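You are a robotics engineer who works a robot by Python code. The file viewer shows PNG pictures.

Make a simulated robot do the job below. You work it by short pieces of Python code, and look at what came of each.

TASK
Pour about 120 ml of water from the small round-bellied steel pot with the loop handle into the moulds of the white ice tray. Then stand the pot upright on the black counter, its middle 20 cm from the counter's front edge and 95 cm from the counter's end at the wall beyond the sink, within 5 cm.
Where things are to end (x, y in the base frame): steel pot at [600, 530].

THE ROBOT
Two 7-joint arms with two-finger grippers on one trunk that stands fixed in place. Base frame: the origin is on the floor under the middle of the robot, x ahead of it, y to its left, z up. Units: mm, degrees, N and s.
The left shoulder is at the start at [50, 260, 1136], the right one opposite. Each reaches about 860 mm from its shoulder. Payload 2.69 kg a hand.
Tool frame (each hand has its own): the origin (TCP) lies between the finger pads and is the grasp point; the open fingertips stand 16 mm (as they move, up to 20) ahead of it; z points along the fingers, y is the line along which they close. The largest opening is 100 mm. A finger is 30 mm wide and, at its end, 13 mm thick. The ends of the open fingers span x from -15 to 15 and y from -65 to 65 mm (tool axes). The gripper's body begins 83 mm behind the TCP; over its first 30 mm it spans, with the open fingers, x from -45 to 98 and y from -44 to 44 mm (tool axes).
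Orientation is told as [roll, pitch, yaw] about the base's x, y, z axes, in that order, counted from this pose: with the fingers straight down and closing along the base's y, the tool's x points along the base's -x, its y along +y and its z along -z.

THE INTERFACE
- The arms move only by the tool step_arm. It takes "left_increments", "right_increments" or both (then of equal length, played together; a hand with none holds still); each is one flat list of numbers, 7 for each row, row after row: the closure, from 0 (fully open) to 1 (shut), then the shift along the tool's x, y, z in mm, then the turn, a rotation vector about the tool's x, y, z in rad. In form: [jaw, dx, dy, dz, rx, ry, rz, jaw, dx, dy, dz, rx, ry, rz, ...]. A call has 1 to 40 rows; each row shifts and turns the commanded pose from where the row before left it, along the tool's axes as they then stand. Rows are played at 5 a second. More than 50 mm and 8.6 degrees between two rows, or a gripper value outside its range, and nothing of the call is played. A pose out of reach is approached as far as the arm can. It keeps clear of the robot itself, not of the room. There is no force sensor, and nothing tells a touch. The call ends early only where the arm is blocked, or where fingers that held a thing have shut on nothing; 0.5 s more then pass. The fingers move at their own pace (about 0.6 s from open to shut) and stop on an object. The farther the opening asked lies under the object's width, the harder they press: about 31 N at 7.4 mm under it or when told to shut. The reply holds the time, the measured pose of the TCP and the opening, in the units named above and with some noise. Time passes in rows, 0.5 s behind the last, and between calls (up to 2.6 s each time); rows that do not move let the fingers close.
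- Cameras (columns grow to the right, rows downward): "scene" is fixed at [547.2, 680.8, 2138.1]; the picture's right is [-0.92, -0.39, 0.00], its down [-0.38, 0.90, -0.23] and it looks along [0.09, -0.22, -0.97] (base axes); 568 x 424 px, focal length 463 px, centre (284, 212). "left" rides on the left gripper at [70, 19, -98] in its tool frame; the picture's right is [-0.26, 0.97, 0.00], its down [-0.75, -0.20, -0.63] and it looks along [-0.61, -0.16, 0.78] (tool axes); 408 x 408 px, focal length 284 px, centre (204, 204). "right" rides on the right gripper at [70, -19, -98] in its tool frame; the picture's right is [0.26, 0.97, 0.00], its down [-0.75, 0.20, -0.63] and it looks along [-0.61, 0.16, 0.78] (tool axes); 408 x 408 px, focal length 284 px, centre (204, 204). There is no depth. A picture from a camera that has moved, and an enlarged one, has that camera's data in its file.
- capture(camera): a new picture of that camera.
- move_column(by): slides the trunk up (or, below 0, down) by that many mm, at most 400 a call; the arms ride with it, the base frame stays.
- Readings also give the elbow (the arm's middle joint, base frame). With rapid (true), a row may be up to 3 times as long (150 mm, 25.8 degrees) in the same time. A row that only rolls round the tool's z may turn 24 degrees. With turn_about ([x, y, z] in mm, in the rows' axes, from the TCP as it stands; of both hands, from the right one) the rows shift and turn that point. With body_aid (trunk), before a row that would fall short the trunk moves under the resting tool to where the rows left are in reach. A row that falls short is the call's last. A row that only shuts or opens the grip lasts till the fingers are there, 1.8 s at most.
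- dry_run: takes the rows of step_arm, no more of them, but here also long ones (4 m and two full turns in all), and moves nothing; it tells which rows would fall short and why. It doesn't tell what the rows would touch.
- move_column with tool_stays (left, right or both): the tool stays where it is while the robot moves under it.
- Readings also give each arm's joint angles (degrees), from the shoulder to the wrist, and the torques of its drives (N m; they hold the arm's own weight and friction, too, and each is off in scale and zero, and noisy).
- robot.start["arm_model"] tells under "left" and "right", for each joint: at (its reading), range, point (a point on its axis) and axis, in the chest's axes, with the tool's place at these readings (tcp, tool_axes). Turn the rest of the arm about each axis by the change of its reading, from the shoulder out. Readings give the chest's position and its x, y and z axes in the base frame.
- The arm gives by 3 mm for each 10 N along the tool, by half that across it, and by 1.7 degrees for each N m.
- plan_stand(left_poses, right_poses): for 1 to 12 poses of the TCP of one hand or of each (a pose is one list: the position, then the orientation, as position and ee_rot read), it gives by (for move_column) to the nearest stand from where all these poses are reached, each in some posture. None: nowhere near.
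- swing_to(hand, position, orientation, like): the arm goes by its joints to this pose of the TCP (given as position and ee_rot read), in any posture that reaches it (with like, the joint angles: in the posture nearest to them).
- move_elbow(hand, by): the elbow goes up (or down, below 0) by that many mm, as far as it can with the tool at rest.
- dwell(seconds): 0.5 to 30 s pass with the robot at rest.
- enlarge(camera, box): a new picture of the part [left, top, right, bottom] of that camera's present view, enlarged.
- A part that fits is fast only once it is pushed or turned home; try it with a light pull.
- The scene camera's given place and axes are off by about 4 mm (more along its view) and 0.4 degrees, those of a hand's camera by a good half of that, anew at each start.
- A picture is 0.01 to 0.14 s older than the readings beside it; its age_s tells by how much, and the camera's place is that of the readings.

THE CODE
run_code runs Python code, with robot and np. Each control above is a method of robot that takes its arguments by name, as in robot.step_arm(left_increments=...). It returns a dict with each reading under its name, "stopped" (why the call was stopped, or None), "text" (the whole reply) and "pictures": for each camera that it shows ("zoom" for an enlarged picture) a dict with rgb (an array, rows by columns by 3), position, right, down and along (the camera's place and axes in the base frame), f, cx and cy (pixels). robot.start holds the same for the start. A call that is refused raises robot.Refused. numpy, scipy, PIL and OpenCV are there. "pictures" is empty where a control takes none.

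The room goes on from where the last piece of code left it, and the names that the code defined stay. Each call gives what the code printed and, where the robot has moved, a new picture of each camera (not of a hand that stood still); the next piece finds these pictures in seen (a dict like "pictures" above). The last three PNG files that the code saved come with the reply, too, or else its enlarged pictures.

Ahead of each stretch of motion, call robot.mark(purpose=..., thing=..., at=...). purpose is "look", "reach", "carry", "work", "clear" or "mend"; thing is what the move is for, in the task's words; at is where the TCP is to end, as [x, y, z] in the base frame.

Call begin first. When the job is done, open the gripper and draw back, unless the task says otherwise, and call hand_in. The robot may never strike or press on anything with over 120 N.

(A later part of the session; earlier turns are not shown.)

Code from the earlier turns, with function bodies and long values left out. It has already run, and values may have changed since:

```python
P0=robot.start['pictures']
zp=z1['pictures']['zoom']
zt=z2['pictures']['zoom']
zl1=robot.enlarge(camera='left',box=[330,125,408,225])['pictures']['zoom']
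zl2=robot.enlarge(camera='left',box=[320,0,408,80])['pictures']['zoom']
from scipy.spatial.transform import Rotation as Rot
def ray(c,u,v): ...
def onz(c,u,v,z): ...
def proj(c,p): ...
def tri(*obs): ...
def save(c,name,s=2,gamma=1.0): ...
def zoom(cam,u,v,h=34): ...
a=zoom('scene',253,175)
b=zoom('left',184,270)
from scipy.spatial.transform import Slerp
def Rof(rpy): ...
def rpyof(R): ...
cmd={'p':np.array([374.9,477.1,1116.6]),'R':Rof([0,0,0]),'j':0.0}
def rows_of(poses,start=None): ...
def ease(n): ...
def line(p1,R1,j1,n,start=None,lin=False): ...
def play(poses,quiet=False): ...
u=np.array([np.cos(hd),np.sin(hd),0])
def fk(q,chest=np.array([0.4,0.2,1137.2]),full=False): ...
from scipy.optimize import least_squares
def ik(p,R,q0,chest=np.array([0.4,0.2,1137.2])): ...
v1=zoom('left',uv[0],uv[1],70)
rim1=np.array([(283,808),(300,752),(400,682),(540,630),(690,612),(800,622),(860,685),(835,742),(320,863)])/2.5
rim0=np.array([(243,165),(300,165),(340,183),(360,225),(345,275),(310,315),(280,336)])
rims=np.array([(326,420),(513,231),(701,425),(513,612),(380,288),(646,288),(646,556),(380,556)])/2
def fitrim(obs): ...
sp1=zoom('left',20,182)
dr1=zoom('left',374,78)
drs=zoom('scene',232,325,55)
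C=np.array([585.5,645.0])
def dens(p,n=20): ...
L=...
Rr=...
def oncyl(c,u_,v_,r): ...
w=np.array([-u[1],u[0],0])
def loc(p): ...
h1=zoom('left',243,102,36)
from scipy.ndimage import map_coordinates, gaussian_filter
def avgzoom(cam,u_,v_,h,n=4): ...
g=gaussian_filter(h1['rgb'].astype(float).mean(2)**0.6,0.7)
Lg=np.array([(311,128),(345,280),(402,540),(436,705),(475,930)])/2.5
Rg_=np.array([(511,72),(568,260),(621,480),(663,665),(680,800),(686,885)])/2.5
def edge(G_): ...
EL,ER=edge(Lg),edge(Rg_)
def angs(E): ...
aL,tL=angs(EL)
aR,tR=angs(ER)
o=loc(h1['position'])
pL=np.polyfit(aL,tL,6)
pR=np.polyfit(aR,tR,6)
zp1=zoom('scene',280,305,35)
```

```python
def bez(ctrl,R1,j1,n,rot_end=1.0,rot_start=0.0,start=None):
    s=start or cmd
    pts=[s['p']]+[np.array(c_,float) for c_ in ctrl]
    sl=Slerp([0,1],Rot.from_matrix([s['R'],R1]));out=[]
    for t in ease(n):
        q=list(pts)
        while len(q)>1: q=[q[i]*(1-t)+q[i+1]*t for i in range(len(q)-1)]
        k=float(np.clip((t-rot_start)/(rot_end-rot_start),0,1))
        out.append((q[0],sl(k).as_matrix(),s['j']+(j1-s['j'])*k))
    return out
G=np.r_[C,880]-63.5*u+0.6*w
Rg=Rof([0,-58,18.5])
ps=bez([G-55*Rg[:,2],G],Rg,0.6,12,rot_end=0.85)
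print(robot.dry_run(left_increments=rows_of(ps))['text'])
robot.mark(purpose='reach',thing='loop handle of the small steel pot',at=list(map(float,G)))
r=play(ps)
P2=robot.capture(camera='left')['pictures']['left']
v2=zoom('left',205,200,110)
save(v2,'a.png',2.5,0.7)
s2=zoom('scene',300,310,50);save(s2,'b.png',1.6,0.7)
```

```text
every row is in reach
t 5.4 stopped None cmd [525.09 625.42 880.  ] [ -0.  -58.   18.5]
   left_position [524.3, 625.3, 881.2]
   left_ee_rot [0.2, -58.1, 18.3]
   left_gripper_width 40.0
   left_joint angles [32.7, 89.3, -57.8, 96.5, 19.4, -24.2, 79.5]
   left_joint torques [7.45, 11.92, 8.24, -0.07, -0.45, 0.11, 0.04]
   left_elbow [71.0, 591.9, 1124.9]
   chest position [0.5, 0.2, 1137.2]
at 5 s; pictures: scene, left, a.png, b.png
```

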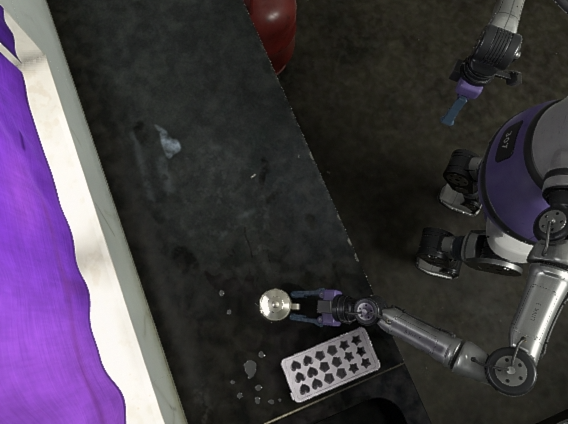

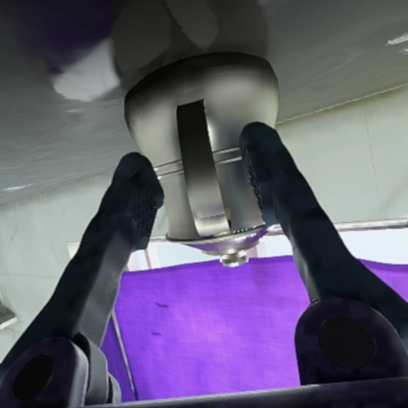

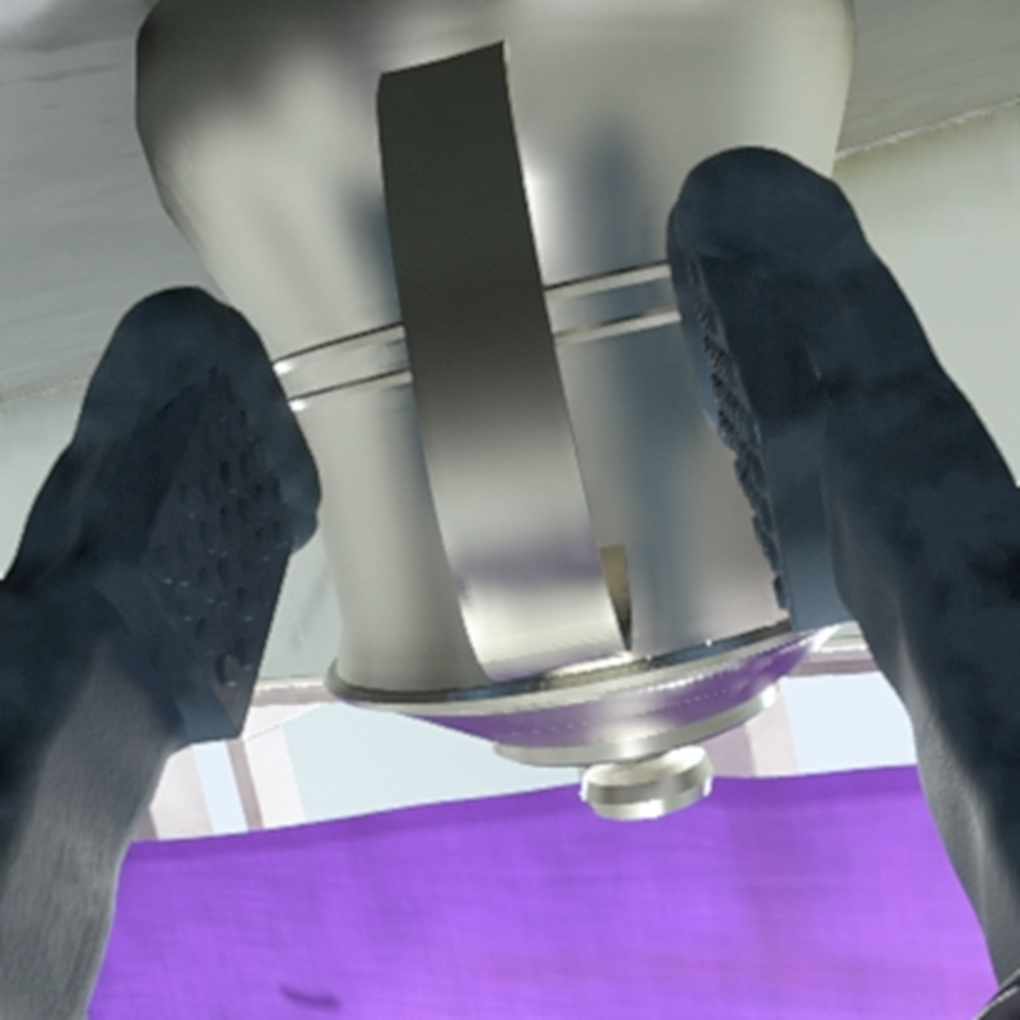

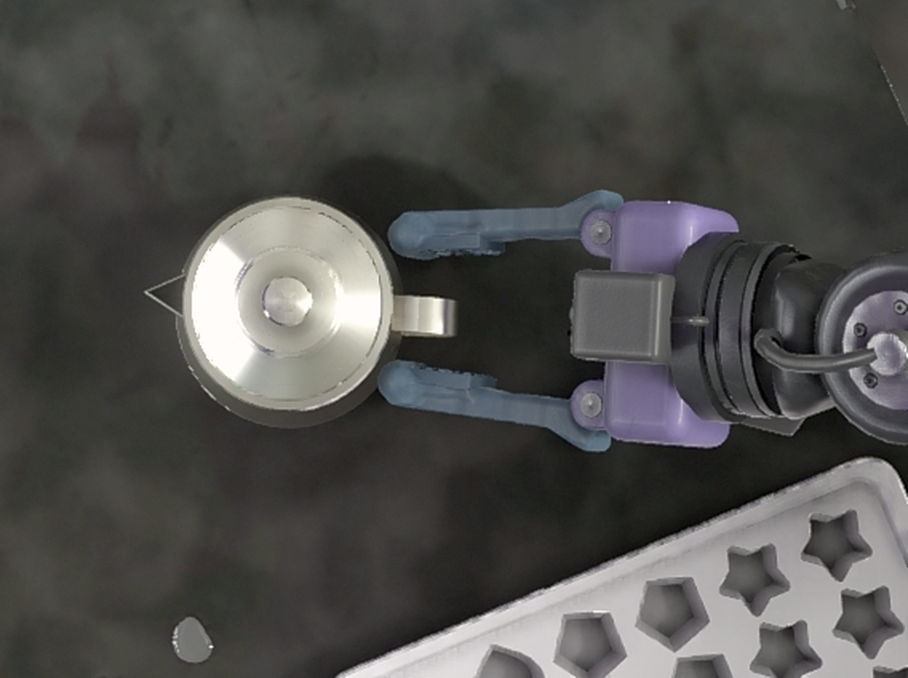

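```python
ref2=zoom('left',205,160,115)
for z in (830,835,840,845):
    print(z,[proj(zt,onz(zl2,a_,b_,z))*2 for a_,b_ in [(303,69),(328,138),(229,42),(396,159)]])
tA=avgzoom('scene',308,372,35,6);tB=avgzoom('scene',348,356,35,6)
save(tA,'a.png',2,0.8);save(tB,'b.png',2,0.8);save(zl2,'c.png',2,0.8)
```

```text
830 [array([621.46, 290.43]), array([559.51, 292.82]), array([674.86, 247.69]), array([509.89, 335.05])]
835 [array([629.74, 284.97]), array([568.38, 287.34]), array([682.62, 242.65]), array([519.26, 329.15])]
840 [array([638.08, 279.48]), array([577.32, 281.82]), array([690.43, 237.57]), array([528.69, 323.21])]
845 [array([646.49, 273.94]), array([586.32, 276.26]), array([698.29, 232.46]), array([538.19, 317.23])]
at 5 s; pictures: a.png, b.png, c.png
```

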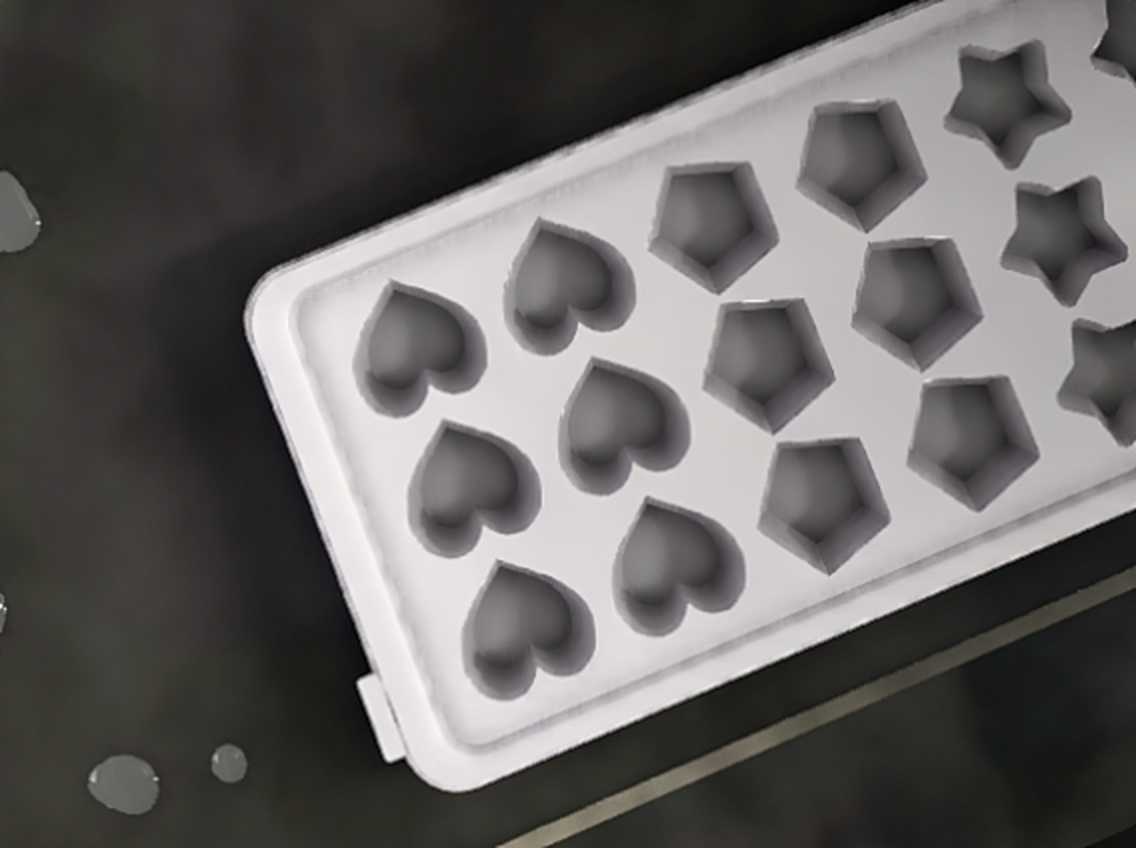

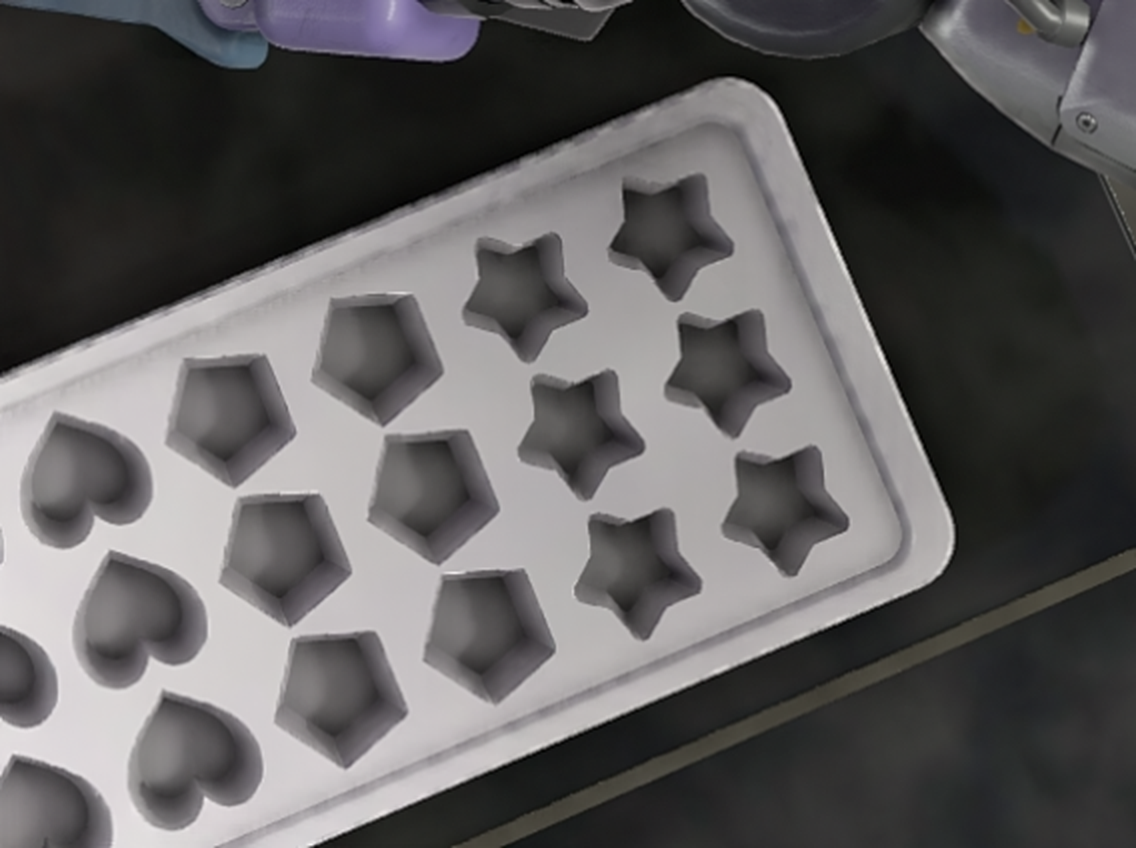

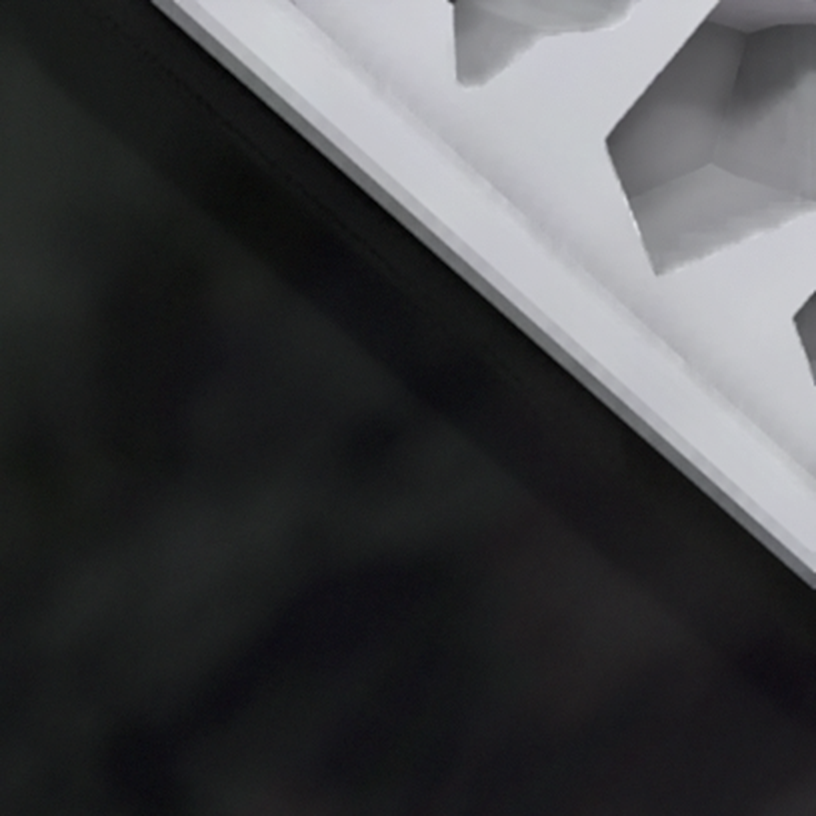

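```python
ZT=835
def poly(c,pts,z,s=2): return np.array([onz(c,a_/s,b_/s,z) for a_,b_ in pts])
def area(P): x,y=P[:,0],P[:,1];return abs(x@np.roll(y,-1)-y@np.roll(x,-1))/2
ptop=poly(tB,[(330,295),(414,291),(444,371),(381,427),(311,378)],ZT)
off=(ptop[1]-onz(zl2,303.5,69.5,ZT)+ptop[0]-onz(zl2,328.5,137.5,ZT))/2;print(off)
for z in (812,815,818,821,824):
    print(z,onz(zl2,715/2,163/2,z)+off-onz(tB,322/2,366/2,z),onz(zl2,748/2,33/2,z)+off-onz(tB,373/2,400/2,z))
pbot=poly(tB,[(336,306),(398,303),(420,360),(373,400),(322,366)],817)
print('pent',area(ptop),area(pbot),ptop.mean(0),pbot.mean(0))
star=poly(tB,[(478,238),(483,236),(518,248),(555,232),(562,237),(564,275),(588,308),(585,317),(550,329),(531,361),(523,360),(500,330),(465,320),(463,312),(478,280)],ZT)
heart=poly(tA,[(391,279),(415,287),(445,295),(470,312),(485,340),(486,365),(476,387),(458,395),(440,392),(429,384),(425,403),(410,416),(390,416),(367,400),(355,370),(356,342),(370,312)],ZT)
print('star',area(star),'heart',area(heart))
pc=[poly(tA,q,ZT).mean(0) for q in [[(666,164),(749,161),(779,240),(718,295),(648,247)],[(721,300),(805,297),(835,378),(773,434),(702,386)],[(776,440),(860,436),(891,518),(829,576),(757,527)],[(814,101),(896,98),(927,177),(866,233),(795,185)],[(868,239),(952,235),(984,315),(921,372),(851,323)],[(924,378),(1008,374),(1040,455),(978,512),(906,464)]]]
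pc=np.array(pc);print(pc)
TC=pc.mean(0);el=pc[:3].mean(0)-pc[3:].mean(0);es=(pc[[2,5]].mean(0)-pc[[0,3]].mean(0))/2
print(TC,el,np.linalg.norm(el),es,np.linalg.norm(es))
def mould(i,j): return TC+el*(2.5-i)+es*(j-1)   # i 0..5 from hearts to stars, j 0..2 from pot side to sink side
print(proj(tB,mould(5,1))*2,proj(tA,mould(0,1))*2)
Pm=np.array([524.7,625.3,880.6])
print(proj(s2,Pm)*1.6,proj(s2,Pm+Rg@[-45,0,-83])*1.6,proj(s2,Pm+Rg@[-15,0,19])*1.6)
save(ref2,'a.png',2.5,0.7)
```

```text
[ 6.1  -2.98  0.  ]
812 [1.13 1.88 0.  ] [0.88 1.34 0.  ]
815 [0.09 0.34 0.  ] [-0.09 -0.2   0.  ]
818 [-0.96 -1.2   0.  ] [-1.07 -1.75  0.  ]
821 [-2.01 -2.73  0.  ] [-2.04 -3.3   0.  ]
824 [-3.05 -4.27  0.  ] [-3.02 -4.84  0.  ]
pent 593.3055721006822 321.31404520431533 [400.44 694.21 835.  ] [400.13 693.86 817.  ]
star 458.69510013447143 heart 594.9794303858653
[[425.79 719.45 835.  ]
 [403.62 741.77 835.  ]
 [381.43 764.38 835.  ]
 [400.42 694.15 835.  ]
 [378.21 716.72 835.  ]
 [356.04 739.35 835.  ]]
[390.92 729.3  835.  ] [25.39 25.12  0.  ] 35.72115733285353 [-22.18  22.53   0.  ] 31.62123467084769
[725.45 365.71] [468.56 484.96]
[453.85 320.05] [587.92 322.42] [392.81 314.94]
at 5 s; pictures: a.png
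```

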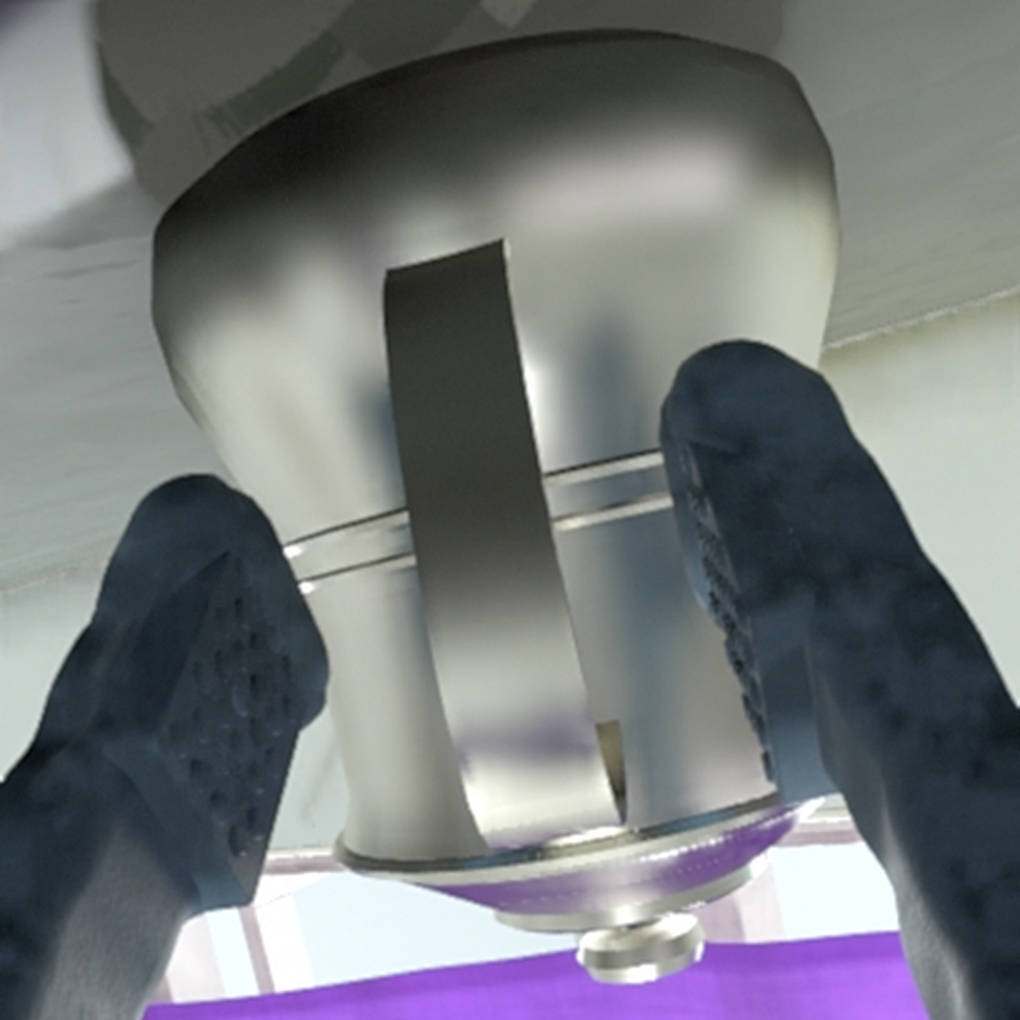

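```python
L2=dens([(347,828),(328,700),(300,595),(285,552),(232,478),(200,428),(172,378),(158,330),(153,280),(155,235),(165,205),(200,172)])/2.5
R2=dens([(821,360),(833,290),(840,235),(838,190),(831,145),(815,108),(797,76),(775,60)])/2.5
prof=[]
for z in range(814,903,3):
    q=[round(min(np.linalg.norm(onz(ref2,a_,b_,z)[:2]-C) for a_,b_ in dens(S,6)),1) for S in (L2,R2)];prof.append([z]+q)
print(np.array(prof).T)
robot.mark(purpose='reach',thing='loop handle of the small steel pot',at=list(map(float,G)))
r=play([(G,Rg,0.78),(G,Rg,1.0)])
ref3=zoom('left',205,160,115)
robot.mark(purpose='carry',thing='small steel pot',at=list(map(float,G+[-4,2,50])))
r=play(bez([G+[0,0,30],G+[-4,2,50]],Rg,1.0,7))
ref4=zoom('left',205,160,115)
save(np.hstack([ref3['rgb'],ref4['rgb']]),'a.png',2,0.7)
s4=zoom('scene',300,310,50);save(s4,'b.png',1.6,0.7)
```

```text
[[814.  817.  820.  823.  826.  829.  832.  835.  838.  841.  844.  847.
  850.  853.  856.  859.  862.  865.  868.  871.  874.  877.  880.  883.
  886.  889.  892.  895.  898.  901. ]
 [ 38.7  42.1  45.4  46.3  46.9  47.4  47.5  47.4  47.   46.1  45.3  44.2
   43.2  42.   40.8  39.6  38.4  37.8  37.6  37.5  37.9  37.3  37.2  37.1
   37.2  37.5  37.8  38.   38.3  38.6]
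 [ 42.9  43.2  45.3  46.4  47.2  47.6  47.5  47.2  46.8  45.9  44.9  43.9
   42.7  41.6  45.9  64.9  90.1 117.5 145.9 174.8 190.7 199.9 209.2 218.5
  227.8 237.1 246.4 255.7 265.  274.4]]
t 6.3 stopped None cmd [525.09 625.42 880.  ] [  0.  -58.   18.5]
   left_position [526.4, 625.8, 881.9]
   left_ee_rot [0.1, -58.1, 18.4]
   left_gripper_width 2.3
   left_joint angles [32.7, 89.3, -57.7, 96.3, 19.5, -24.0, 79.5]
   left_joint torques [6.38, 11.29, 7.12, 0.09, -0.32, 0.15, 0.03]
   left_elbow [71.0, 591.9, 1124.9]
   chest position [0.4, 0.1, 1137.3]
t 8.2 stopped None cmd [521.09 627.42 930.  ] [  0.  -58.   18.5]
   left_position [520.3, 626.9, 930.0]
   left_ee_rot [0.0, -58.1, 18.5]
   left_gripper_width 7.5
   left_joint angles [34.3, 94.3, -54.4, 100.4, 32.0, -25.9, 69.5]
   left_joint torques [7.37, 12.27, 9.06, -0.47, -0.62, 0.49, 0.07]
   left_elbow [53.4, 586.8, 1148.3]
   chest position [0.6, 0.4, 1137.2]
at 8 s; pictures: scene, left, a.png, b.png
```

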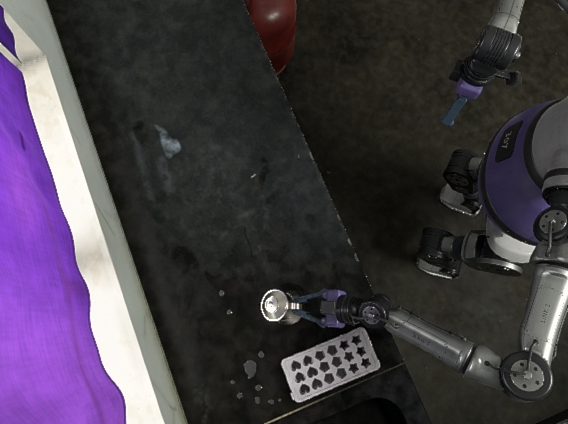

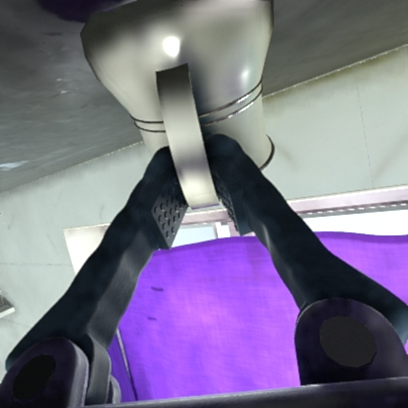

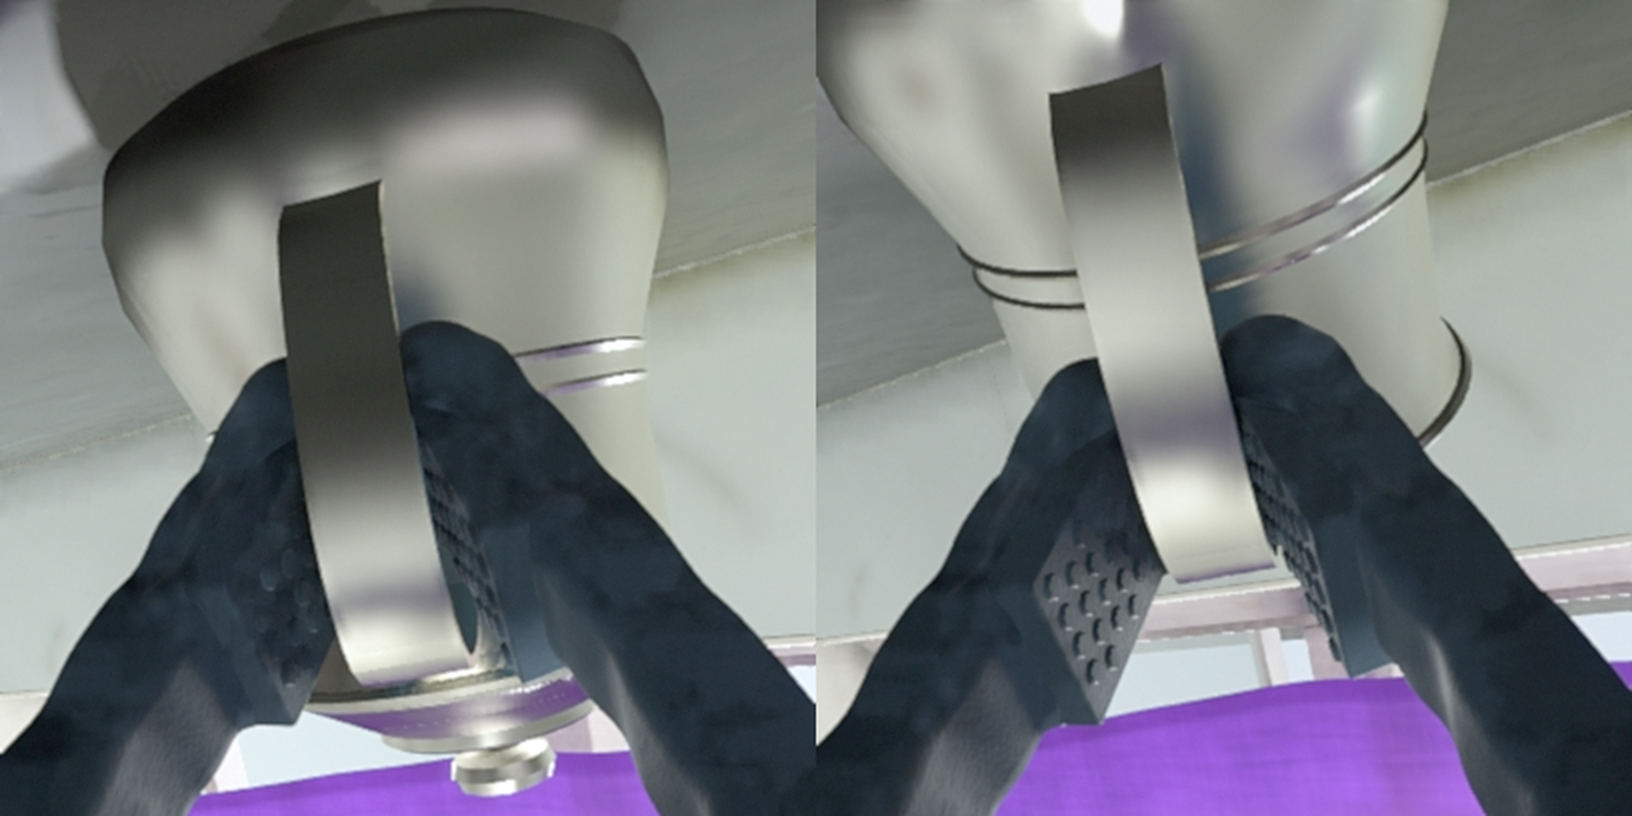

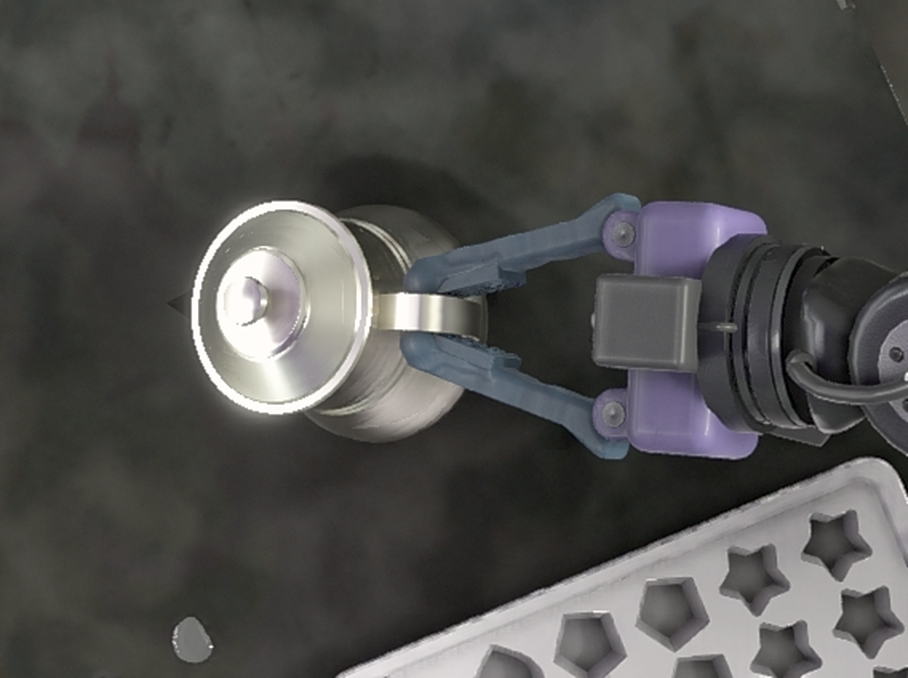

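```python
P4=robot.capture(camera='left')['pictures']['left']
ref5=zoom('left',190,115,115)
save(ref5,'a.png',2.5,0.7)
s5=avgzoom('scene',276,305,35);save(s5,'b.png',2,0.55)
print(P4['position'])
```

```text
[400.9 605.6 922.6]
at 8 s; pictures: a.png, b.png
```

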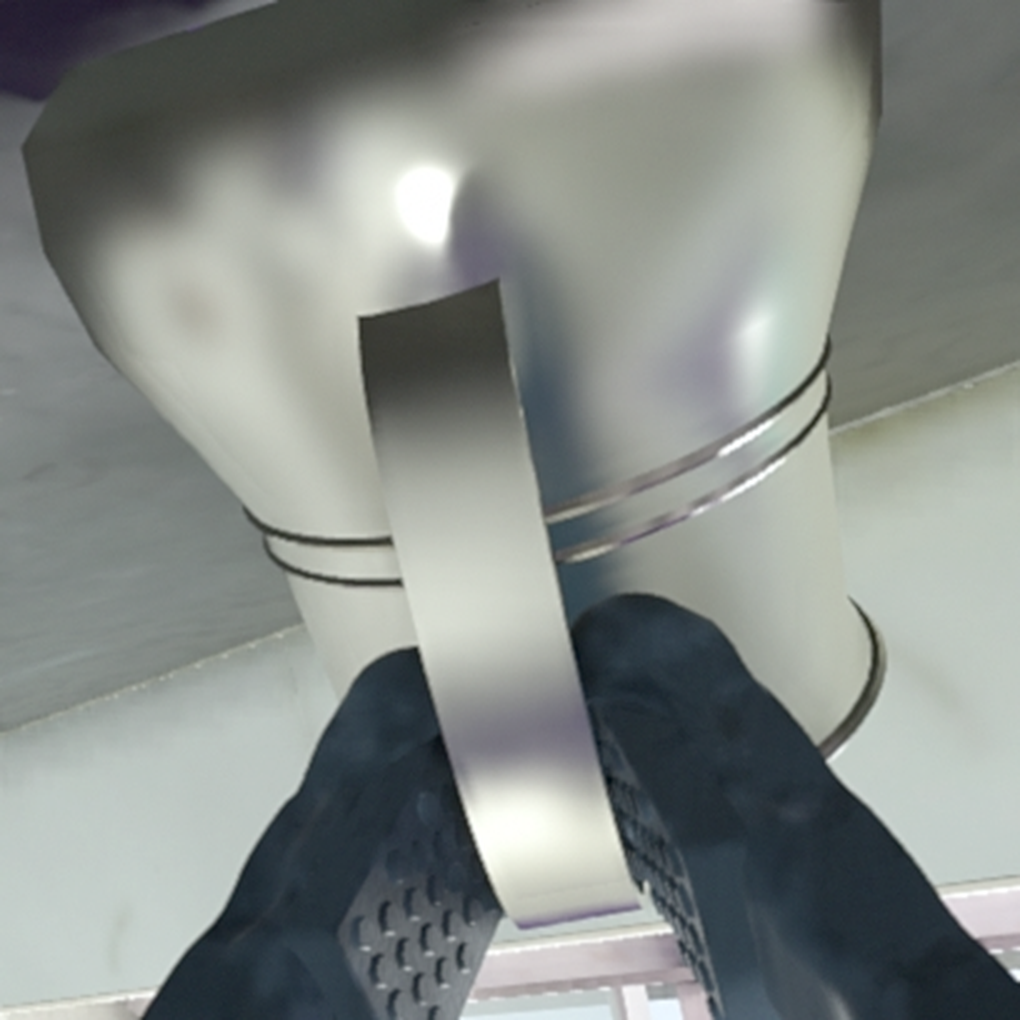

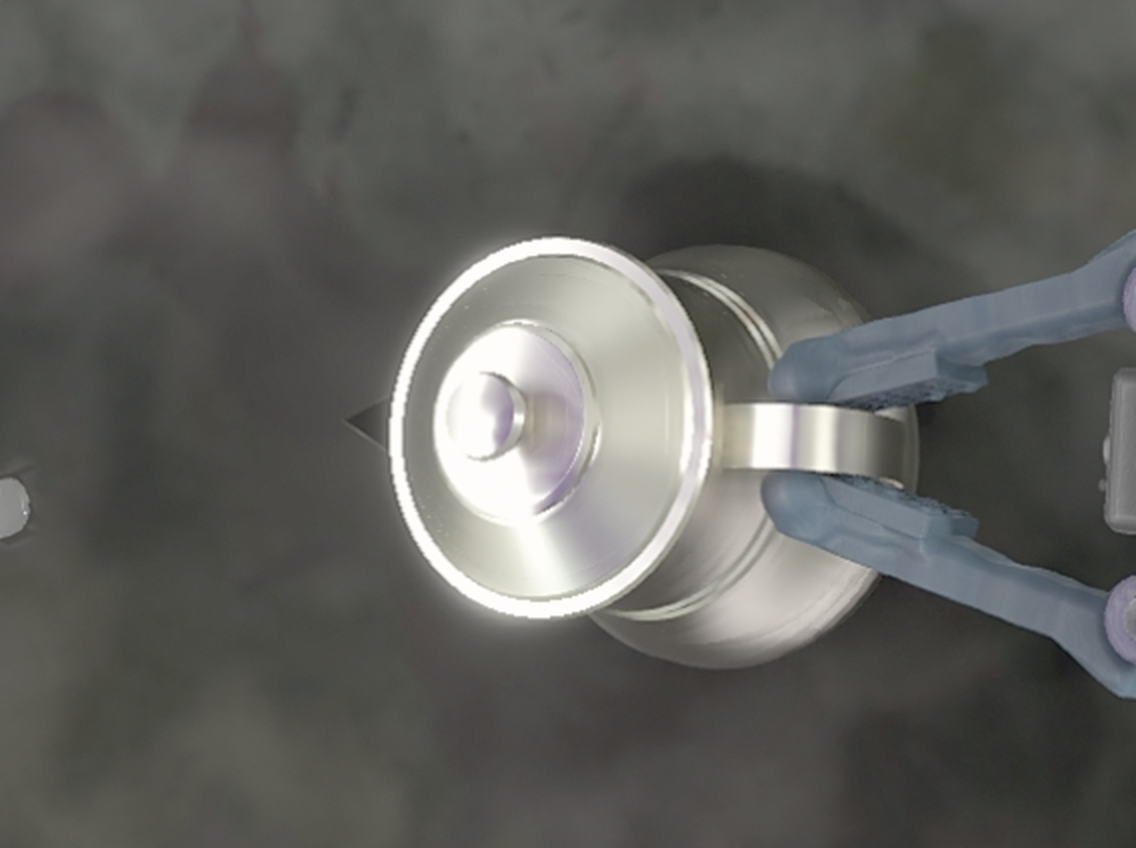

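```python
# pot frame: x to spout, z up from base (counter 814)
ZC=814.
for nm,pp,r_ in [('low',[(387,271),(503,239)],47.5),('ring1',[(290,550),(405,510),(545,476),(660,451)],38.7),('ring2',[(302,585),(413,555),(555,522),(668,496)],38.2),('rim',[(480,862),(700,826)],40.7),('base',[(450,52),(620,30),(300,105)],40)]:
    print(nm,[loc(oncyl(ref2,a_/2.5,b_/2.5,r_)) for a_,b_ in pp])
def circ_res(c,pts,T,Rp,h,rad):
    th=np.linspace(0,2*np.pi,721)
    P=T+np.c_[rad*np.cos(th),rad*np.sin(th),np.full_like(th,h)]@Rp.T
    q=proj(c,P);sc=np.linalg.norm(T-c['position'])/c['f']
    return [np.min(np.linalg.norm(q-p_,axis=1))*sc for p_ in pts]
def pt_res(c,uv,T,Rp,x):
    P=T+Rp@np.array(x,float);return list((proj(c,P)-np.array(uv))*np.linalg.norm(P-c['position'])/c['f'])
def f(x):
    T=x[:3];Rp=Rot.from_euler('xyz',x[3:],degrees=True).as_matrix()
    o=circ_res(ref5,np.array([(247,512),(290,535),(390,540),(548,514),(700,457),(790,400),(829,345)])/2.5,T,Rp,47,38.7)
    o+=circ_res(ref5,np.array([(852,600),(886,660),(830,755)])/2.5,T,Rp,88,40.7)
    o+=pt_res(ref5,(359/2.5,318/2.5),T,Rp,[-47,-6.8,21.5])+pt_res(ref5,(499/2.5,278/2.5),T,Rp,[-47,6.8,21.5])
    o+=circ_res(s5,np.array([(389,430),(556,237),(713,425),(545,618),(440,290),(660,568)])/2,T,Rp,88,40.7)
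    o+=pt_res(s5,(481/2,416/2),T,Rp,[0,0,115.5])
    return o
s=least_squares(f,[540,630,840,0,33,18.5],diff_step=1e-4);print(s.x,s.fun)
T4=s.x[:3];Rp4=Rot.from_euler('xyz',s.x[3:],degrees=True).as_matrix()
print('front edge',T4+Rp4@[40,0,0],T4+Rp4@[45.4,0,6],loc(T4+Rp4@[40,0,0]))
for h in (78,82,86,88): print(h,proj(s5,T4+Rp4@[56.5,0,h])*2)
```

```text
low [array([-47.02,  -6.7 , 838.24]), array([-47.1 ,   6.17, 838.2 ])]
ring1 [array([-20.9 , -32.57, 863.18]), array([-36.49, -12.89, 862.57]), array([-38.46,   4.32, 862.63]), array([-34.47,  17.59, 862.64])]
ring2 [array([-20.53, -32.21, 868.02]), array([-35.8 , -13.32, 867.89]), array([-37.96,   4.27, 867.95]), array([-33.99,  17.43, 867.86])]
rim [array([-38.48, -13.26, 905.37]), array([-38.48,  13.26, 906.02])]
base [array([-39.78,   4.23, 815.78]), array([-32.87,  22.8 , 816.04]), array([-37.49, -13.94, 815.75])]
[546.53 634.58 835.9    1.37  29.8   20.34] [ 0.98  0.89  0.8   0.21  0.38  0.8   0.19  0.42  0.4   1.47 -0.36 -0.79
 -0.09 -0.77  0.09  0.46  0.18  0.5   0.61  0.65  0.16 -0.15]
front edge [579.08 646.64 816.03] [586.32 649.17 818.55] [ -5.57   3.59 816.03]
78 [353.12 424.06]
82 [343.31 422.59]
86 [333.45 421.11]
88 [328.5  420.37]
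at 8 s; pictures: none, as the robot has not moved
```

```python
def tocam_tool(c):
    d=dict(c);d['position']=np.array([70,19,-98.]);
    Rm=Rof([0,0,0]);c0=P0['left']
    al=Rm.T@c0['along'];ri=Rm.T@c0['right'];dn=Rm.T@c0['down']
    d['along'],d['right'],d['down']=al,ri,dn;return d
def ony(c,u_,v_,y):
    o,d=ray(c,u_,v_);return o+d*(y-o[1])/d[1]
t2=tocam_tool(ref2);t3=tocam_tool(ref3);t5=tocam_tool(ref5)
print('pad',[ony(t2,a_/2.5,b_/2.5,-20.5) for a_,b_ in [(228,552),(150,735),(250,903),(298,730),(290,640)]])
print('tip',[ony(t2,a_/2.5,b_/2.5,-24) for a_,b_ in [(200,475),(250,497),(285,555),(320,640),(326,690),(303,730)]])
e2=[(387,271),(385,300),(392,390),(405,500),(422,600),(440,700),(462,780),(483,845)]
e3=[(282,207),(279,240),(286,340),(298,450),(312,540),(335,635),(356,683)]
e5=[(359,318),(362,365),(378,470),(405,590),(435,715),(470,830),(500,905),(520,927)]
H2=np.array([ony(t2,a_/2.5,b_/2.5,-7.3) for a_,b_ in e2]);H3=np.array([ony(t3,a_/2,b_/2,-6.8) for a_,b_ in e3]);H5=np.array([ony(t5,a_/2.5,b_/2.5,-6.8) for a_,b_ in e5])
print(H2[:,[0,2]].T,H3[:,[0,2]].T,H5[:,[0,2]].T,sep='\n')
HP=np.array([(-47,838),(-51,841),(-54,847),(-56.35,852.7),(-58.7,859.3),(-60.1,865),(-61,870),(-61.8,875),(-62.9,880),(-63.9,885),(-64.3,889.6),(-63.3,893),(-60,895.2),(-53.6,895.8),(-44.7,895),(-38,892)])
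Hw=np.array([np.r_[C,z_]+r_*u for r_,z_ in HP])
print(((Hw-Pm)@Rg)[:,[0,2]].T)
H4=np.array([T4+Rp4@[r_,0,z_-815.5] for r_,z_ in HP])
print(((H4-[520.6,627.1,930])@Rg)[:,[0,2]].T)
f5=avgzoom('left',198,192,62);save(f5,'a.png',2.5,0.45)
save(np.hstack([P0['left']['rgb'][150:300,20:170],P0['right']['rgb'][160:310,250:400]]),'b.png',5,0.7)
```

```text
pad [array([ 17.83, -20.5 ,  -1.38]), array([ 20.02, -20.5 , -29.27]), array([  1.28, -20.5 , -28.96]), array([ -0.99, -20.5 ,  -4.66]), array([  4.11, -20.5 ,   3.4 ])]
tip [array([ 20.87, -24.  ,   9.09]), array([ 12.47, -24.  ,  19.18]), array([  3.27, -24.  ,  21.86]), array([ -8.29, -24.  ,  21.08]), array([-11.92, -24.  ,  16.1 ]), array([ -8.34, -24.  ,   4.84])]
[[ 22.99  22.16  16.98  10.15   2.97  -4.32 -12.51 -20.58]
 [ 45.49  38.78  26.59  14.96   7.08  -0.23  -3.37  -4.91]]
[[ 31.15  30.    23.7   16.54  10.04   1.02  -6.78]
 [ 26.82  18.91   5.17  -6.68 -14.3  -19.55 -19.29]]
[[45.89 43.28 36.69 28.12 18.7   8.13 -1.15 -7.48]
 [21.79 16.59  8.85  3.1  -2.4  -5.32 -5.03 -1.01]]
[[ 27.17  26.74  23.24  19.65  15.3   11.21   7.45   3.63  -0.03  -3.74
   -7.43 -10.84 -14.45 -18.35 -22.39 -23.4 ]
 [ 36.91  31.93  26.21  21.2   15.7   11.5    8.08   4.76   1.17  -2.32
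   -5.1   -6.05  -4.42   0.69   8.66  15.93]]
[[ 44.82  41.97  36.09  30.49  23.98  18.34  13.38   8.41   3.46  -1.5
   -6.08  -9.52 -11.84 -12.69 -12.23  -9.48]
 [ 24.93  20.82  17.59  15.03  12.43  10.82   9.73   8.74   7.45   6.26
    5.69   6.56   9.77  16.14  25.06  31.87]]
at 8 s; pictures: a.png, b.png
```

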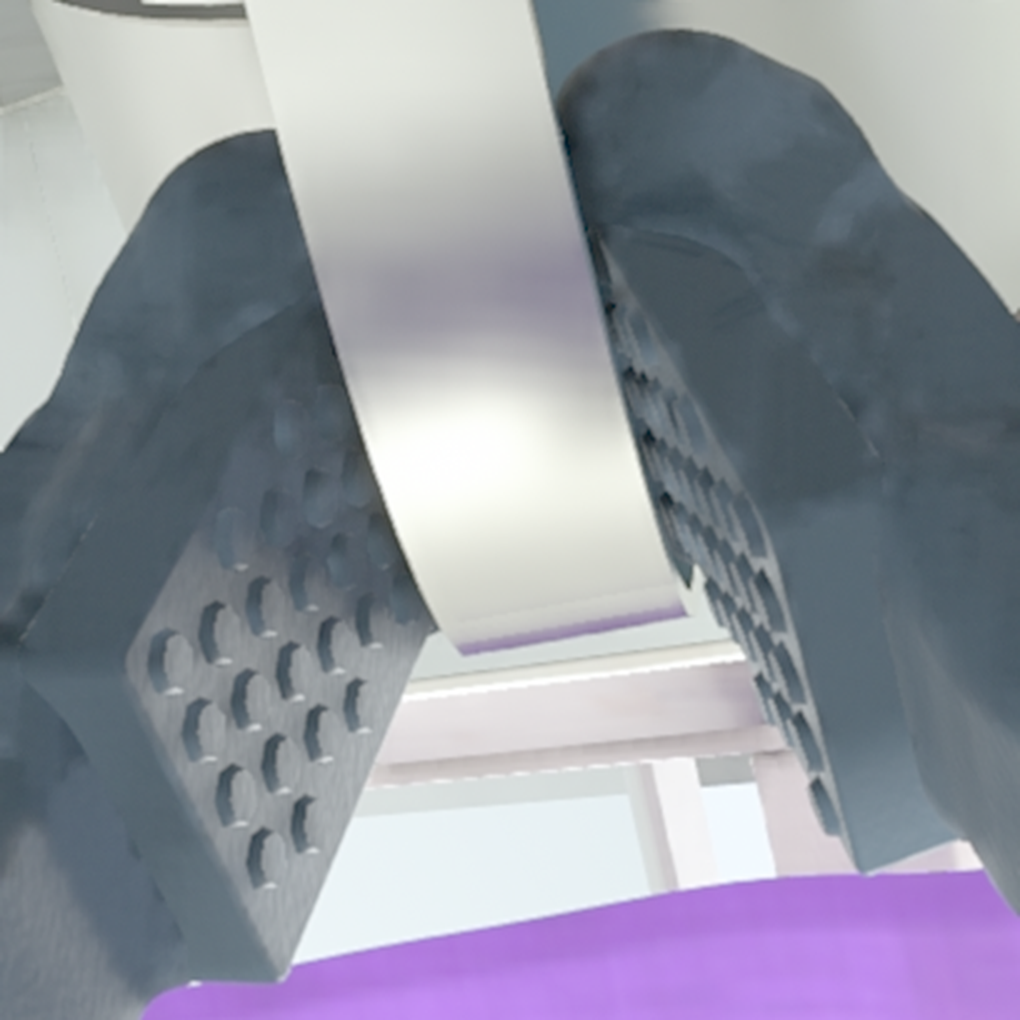

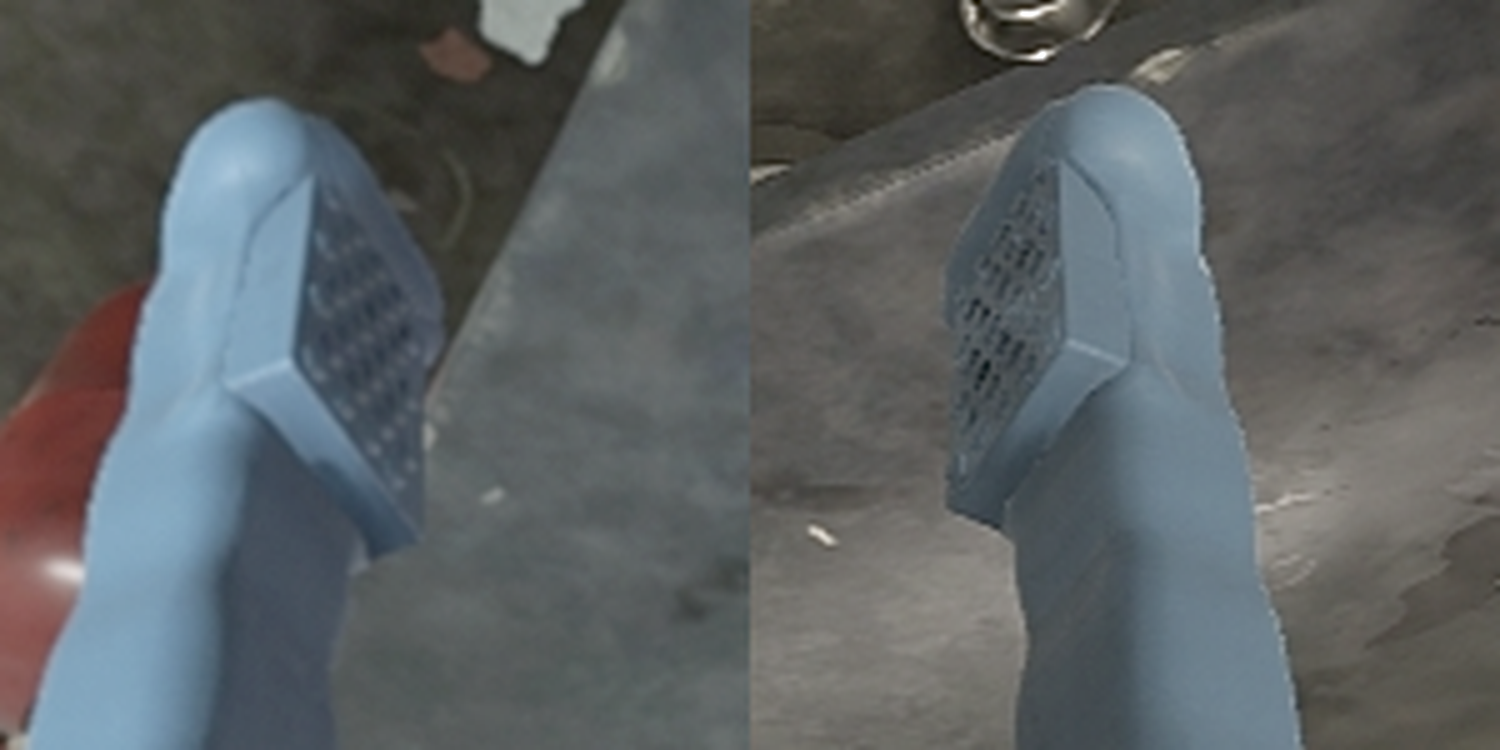

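```python
E=T4+Rp4@[40,0,0]
piv=cmd['p']+Rg@[6,0,9]
ps=[]
for t in ease(11):
    Ry=Rot.from_rotvec(w*np.radians(-30.3*t)).as_matrix();Rz=Rot.from_rotvec([0,0,np.radians(12.5*min(1,t*1.15))]).as_matrix()
    Rn=Rz@Rg
    ps.append((E+Rz@Ry@(piv-E)-Rn@[6,0,9],Rn,1.0))
print(ps[-1][0])
robot.mark(purpose='mend',thing='small steel pot that tilted in the grip',at=list(map(float,ps[-1][0])))
r=play(ps)
ref6=zoom('left',205,160,125)
save(ref6,'a.png',2.5,0.7)
s6=zoom('scene',310,305,50);save(s6,'b.png',2,0.6)
```

```text
[488.23 592.25 887.2 ]
t 10.7 stopped None cmd [488.23 592.25 887.2 ] [  0. -58.  31.]
   left_position [487.6, 594.1, 887.5]
   left_ee_rot [-0.3, -58.3, 31.5]
   left_gripper_width 2.2
   left_joint angles [33.1, 91.4, -59.8, 110.6, 11.8, -46.2, 96.1]
   left_joint torques [6.04, 11.01, 7.36, 1.19, -0.38, -0.06, -0.04]
   left_elbow [63.1, 590.8, 1133.6]
   chest position [0.5, 0.2, 1137.3]
at 11 s; pictures: scene, left, a.png, b.png
```

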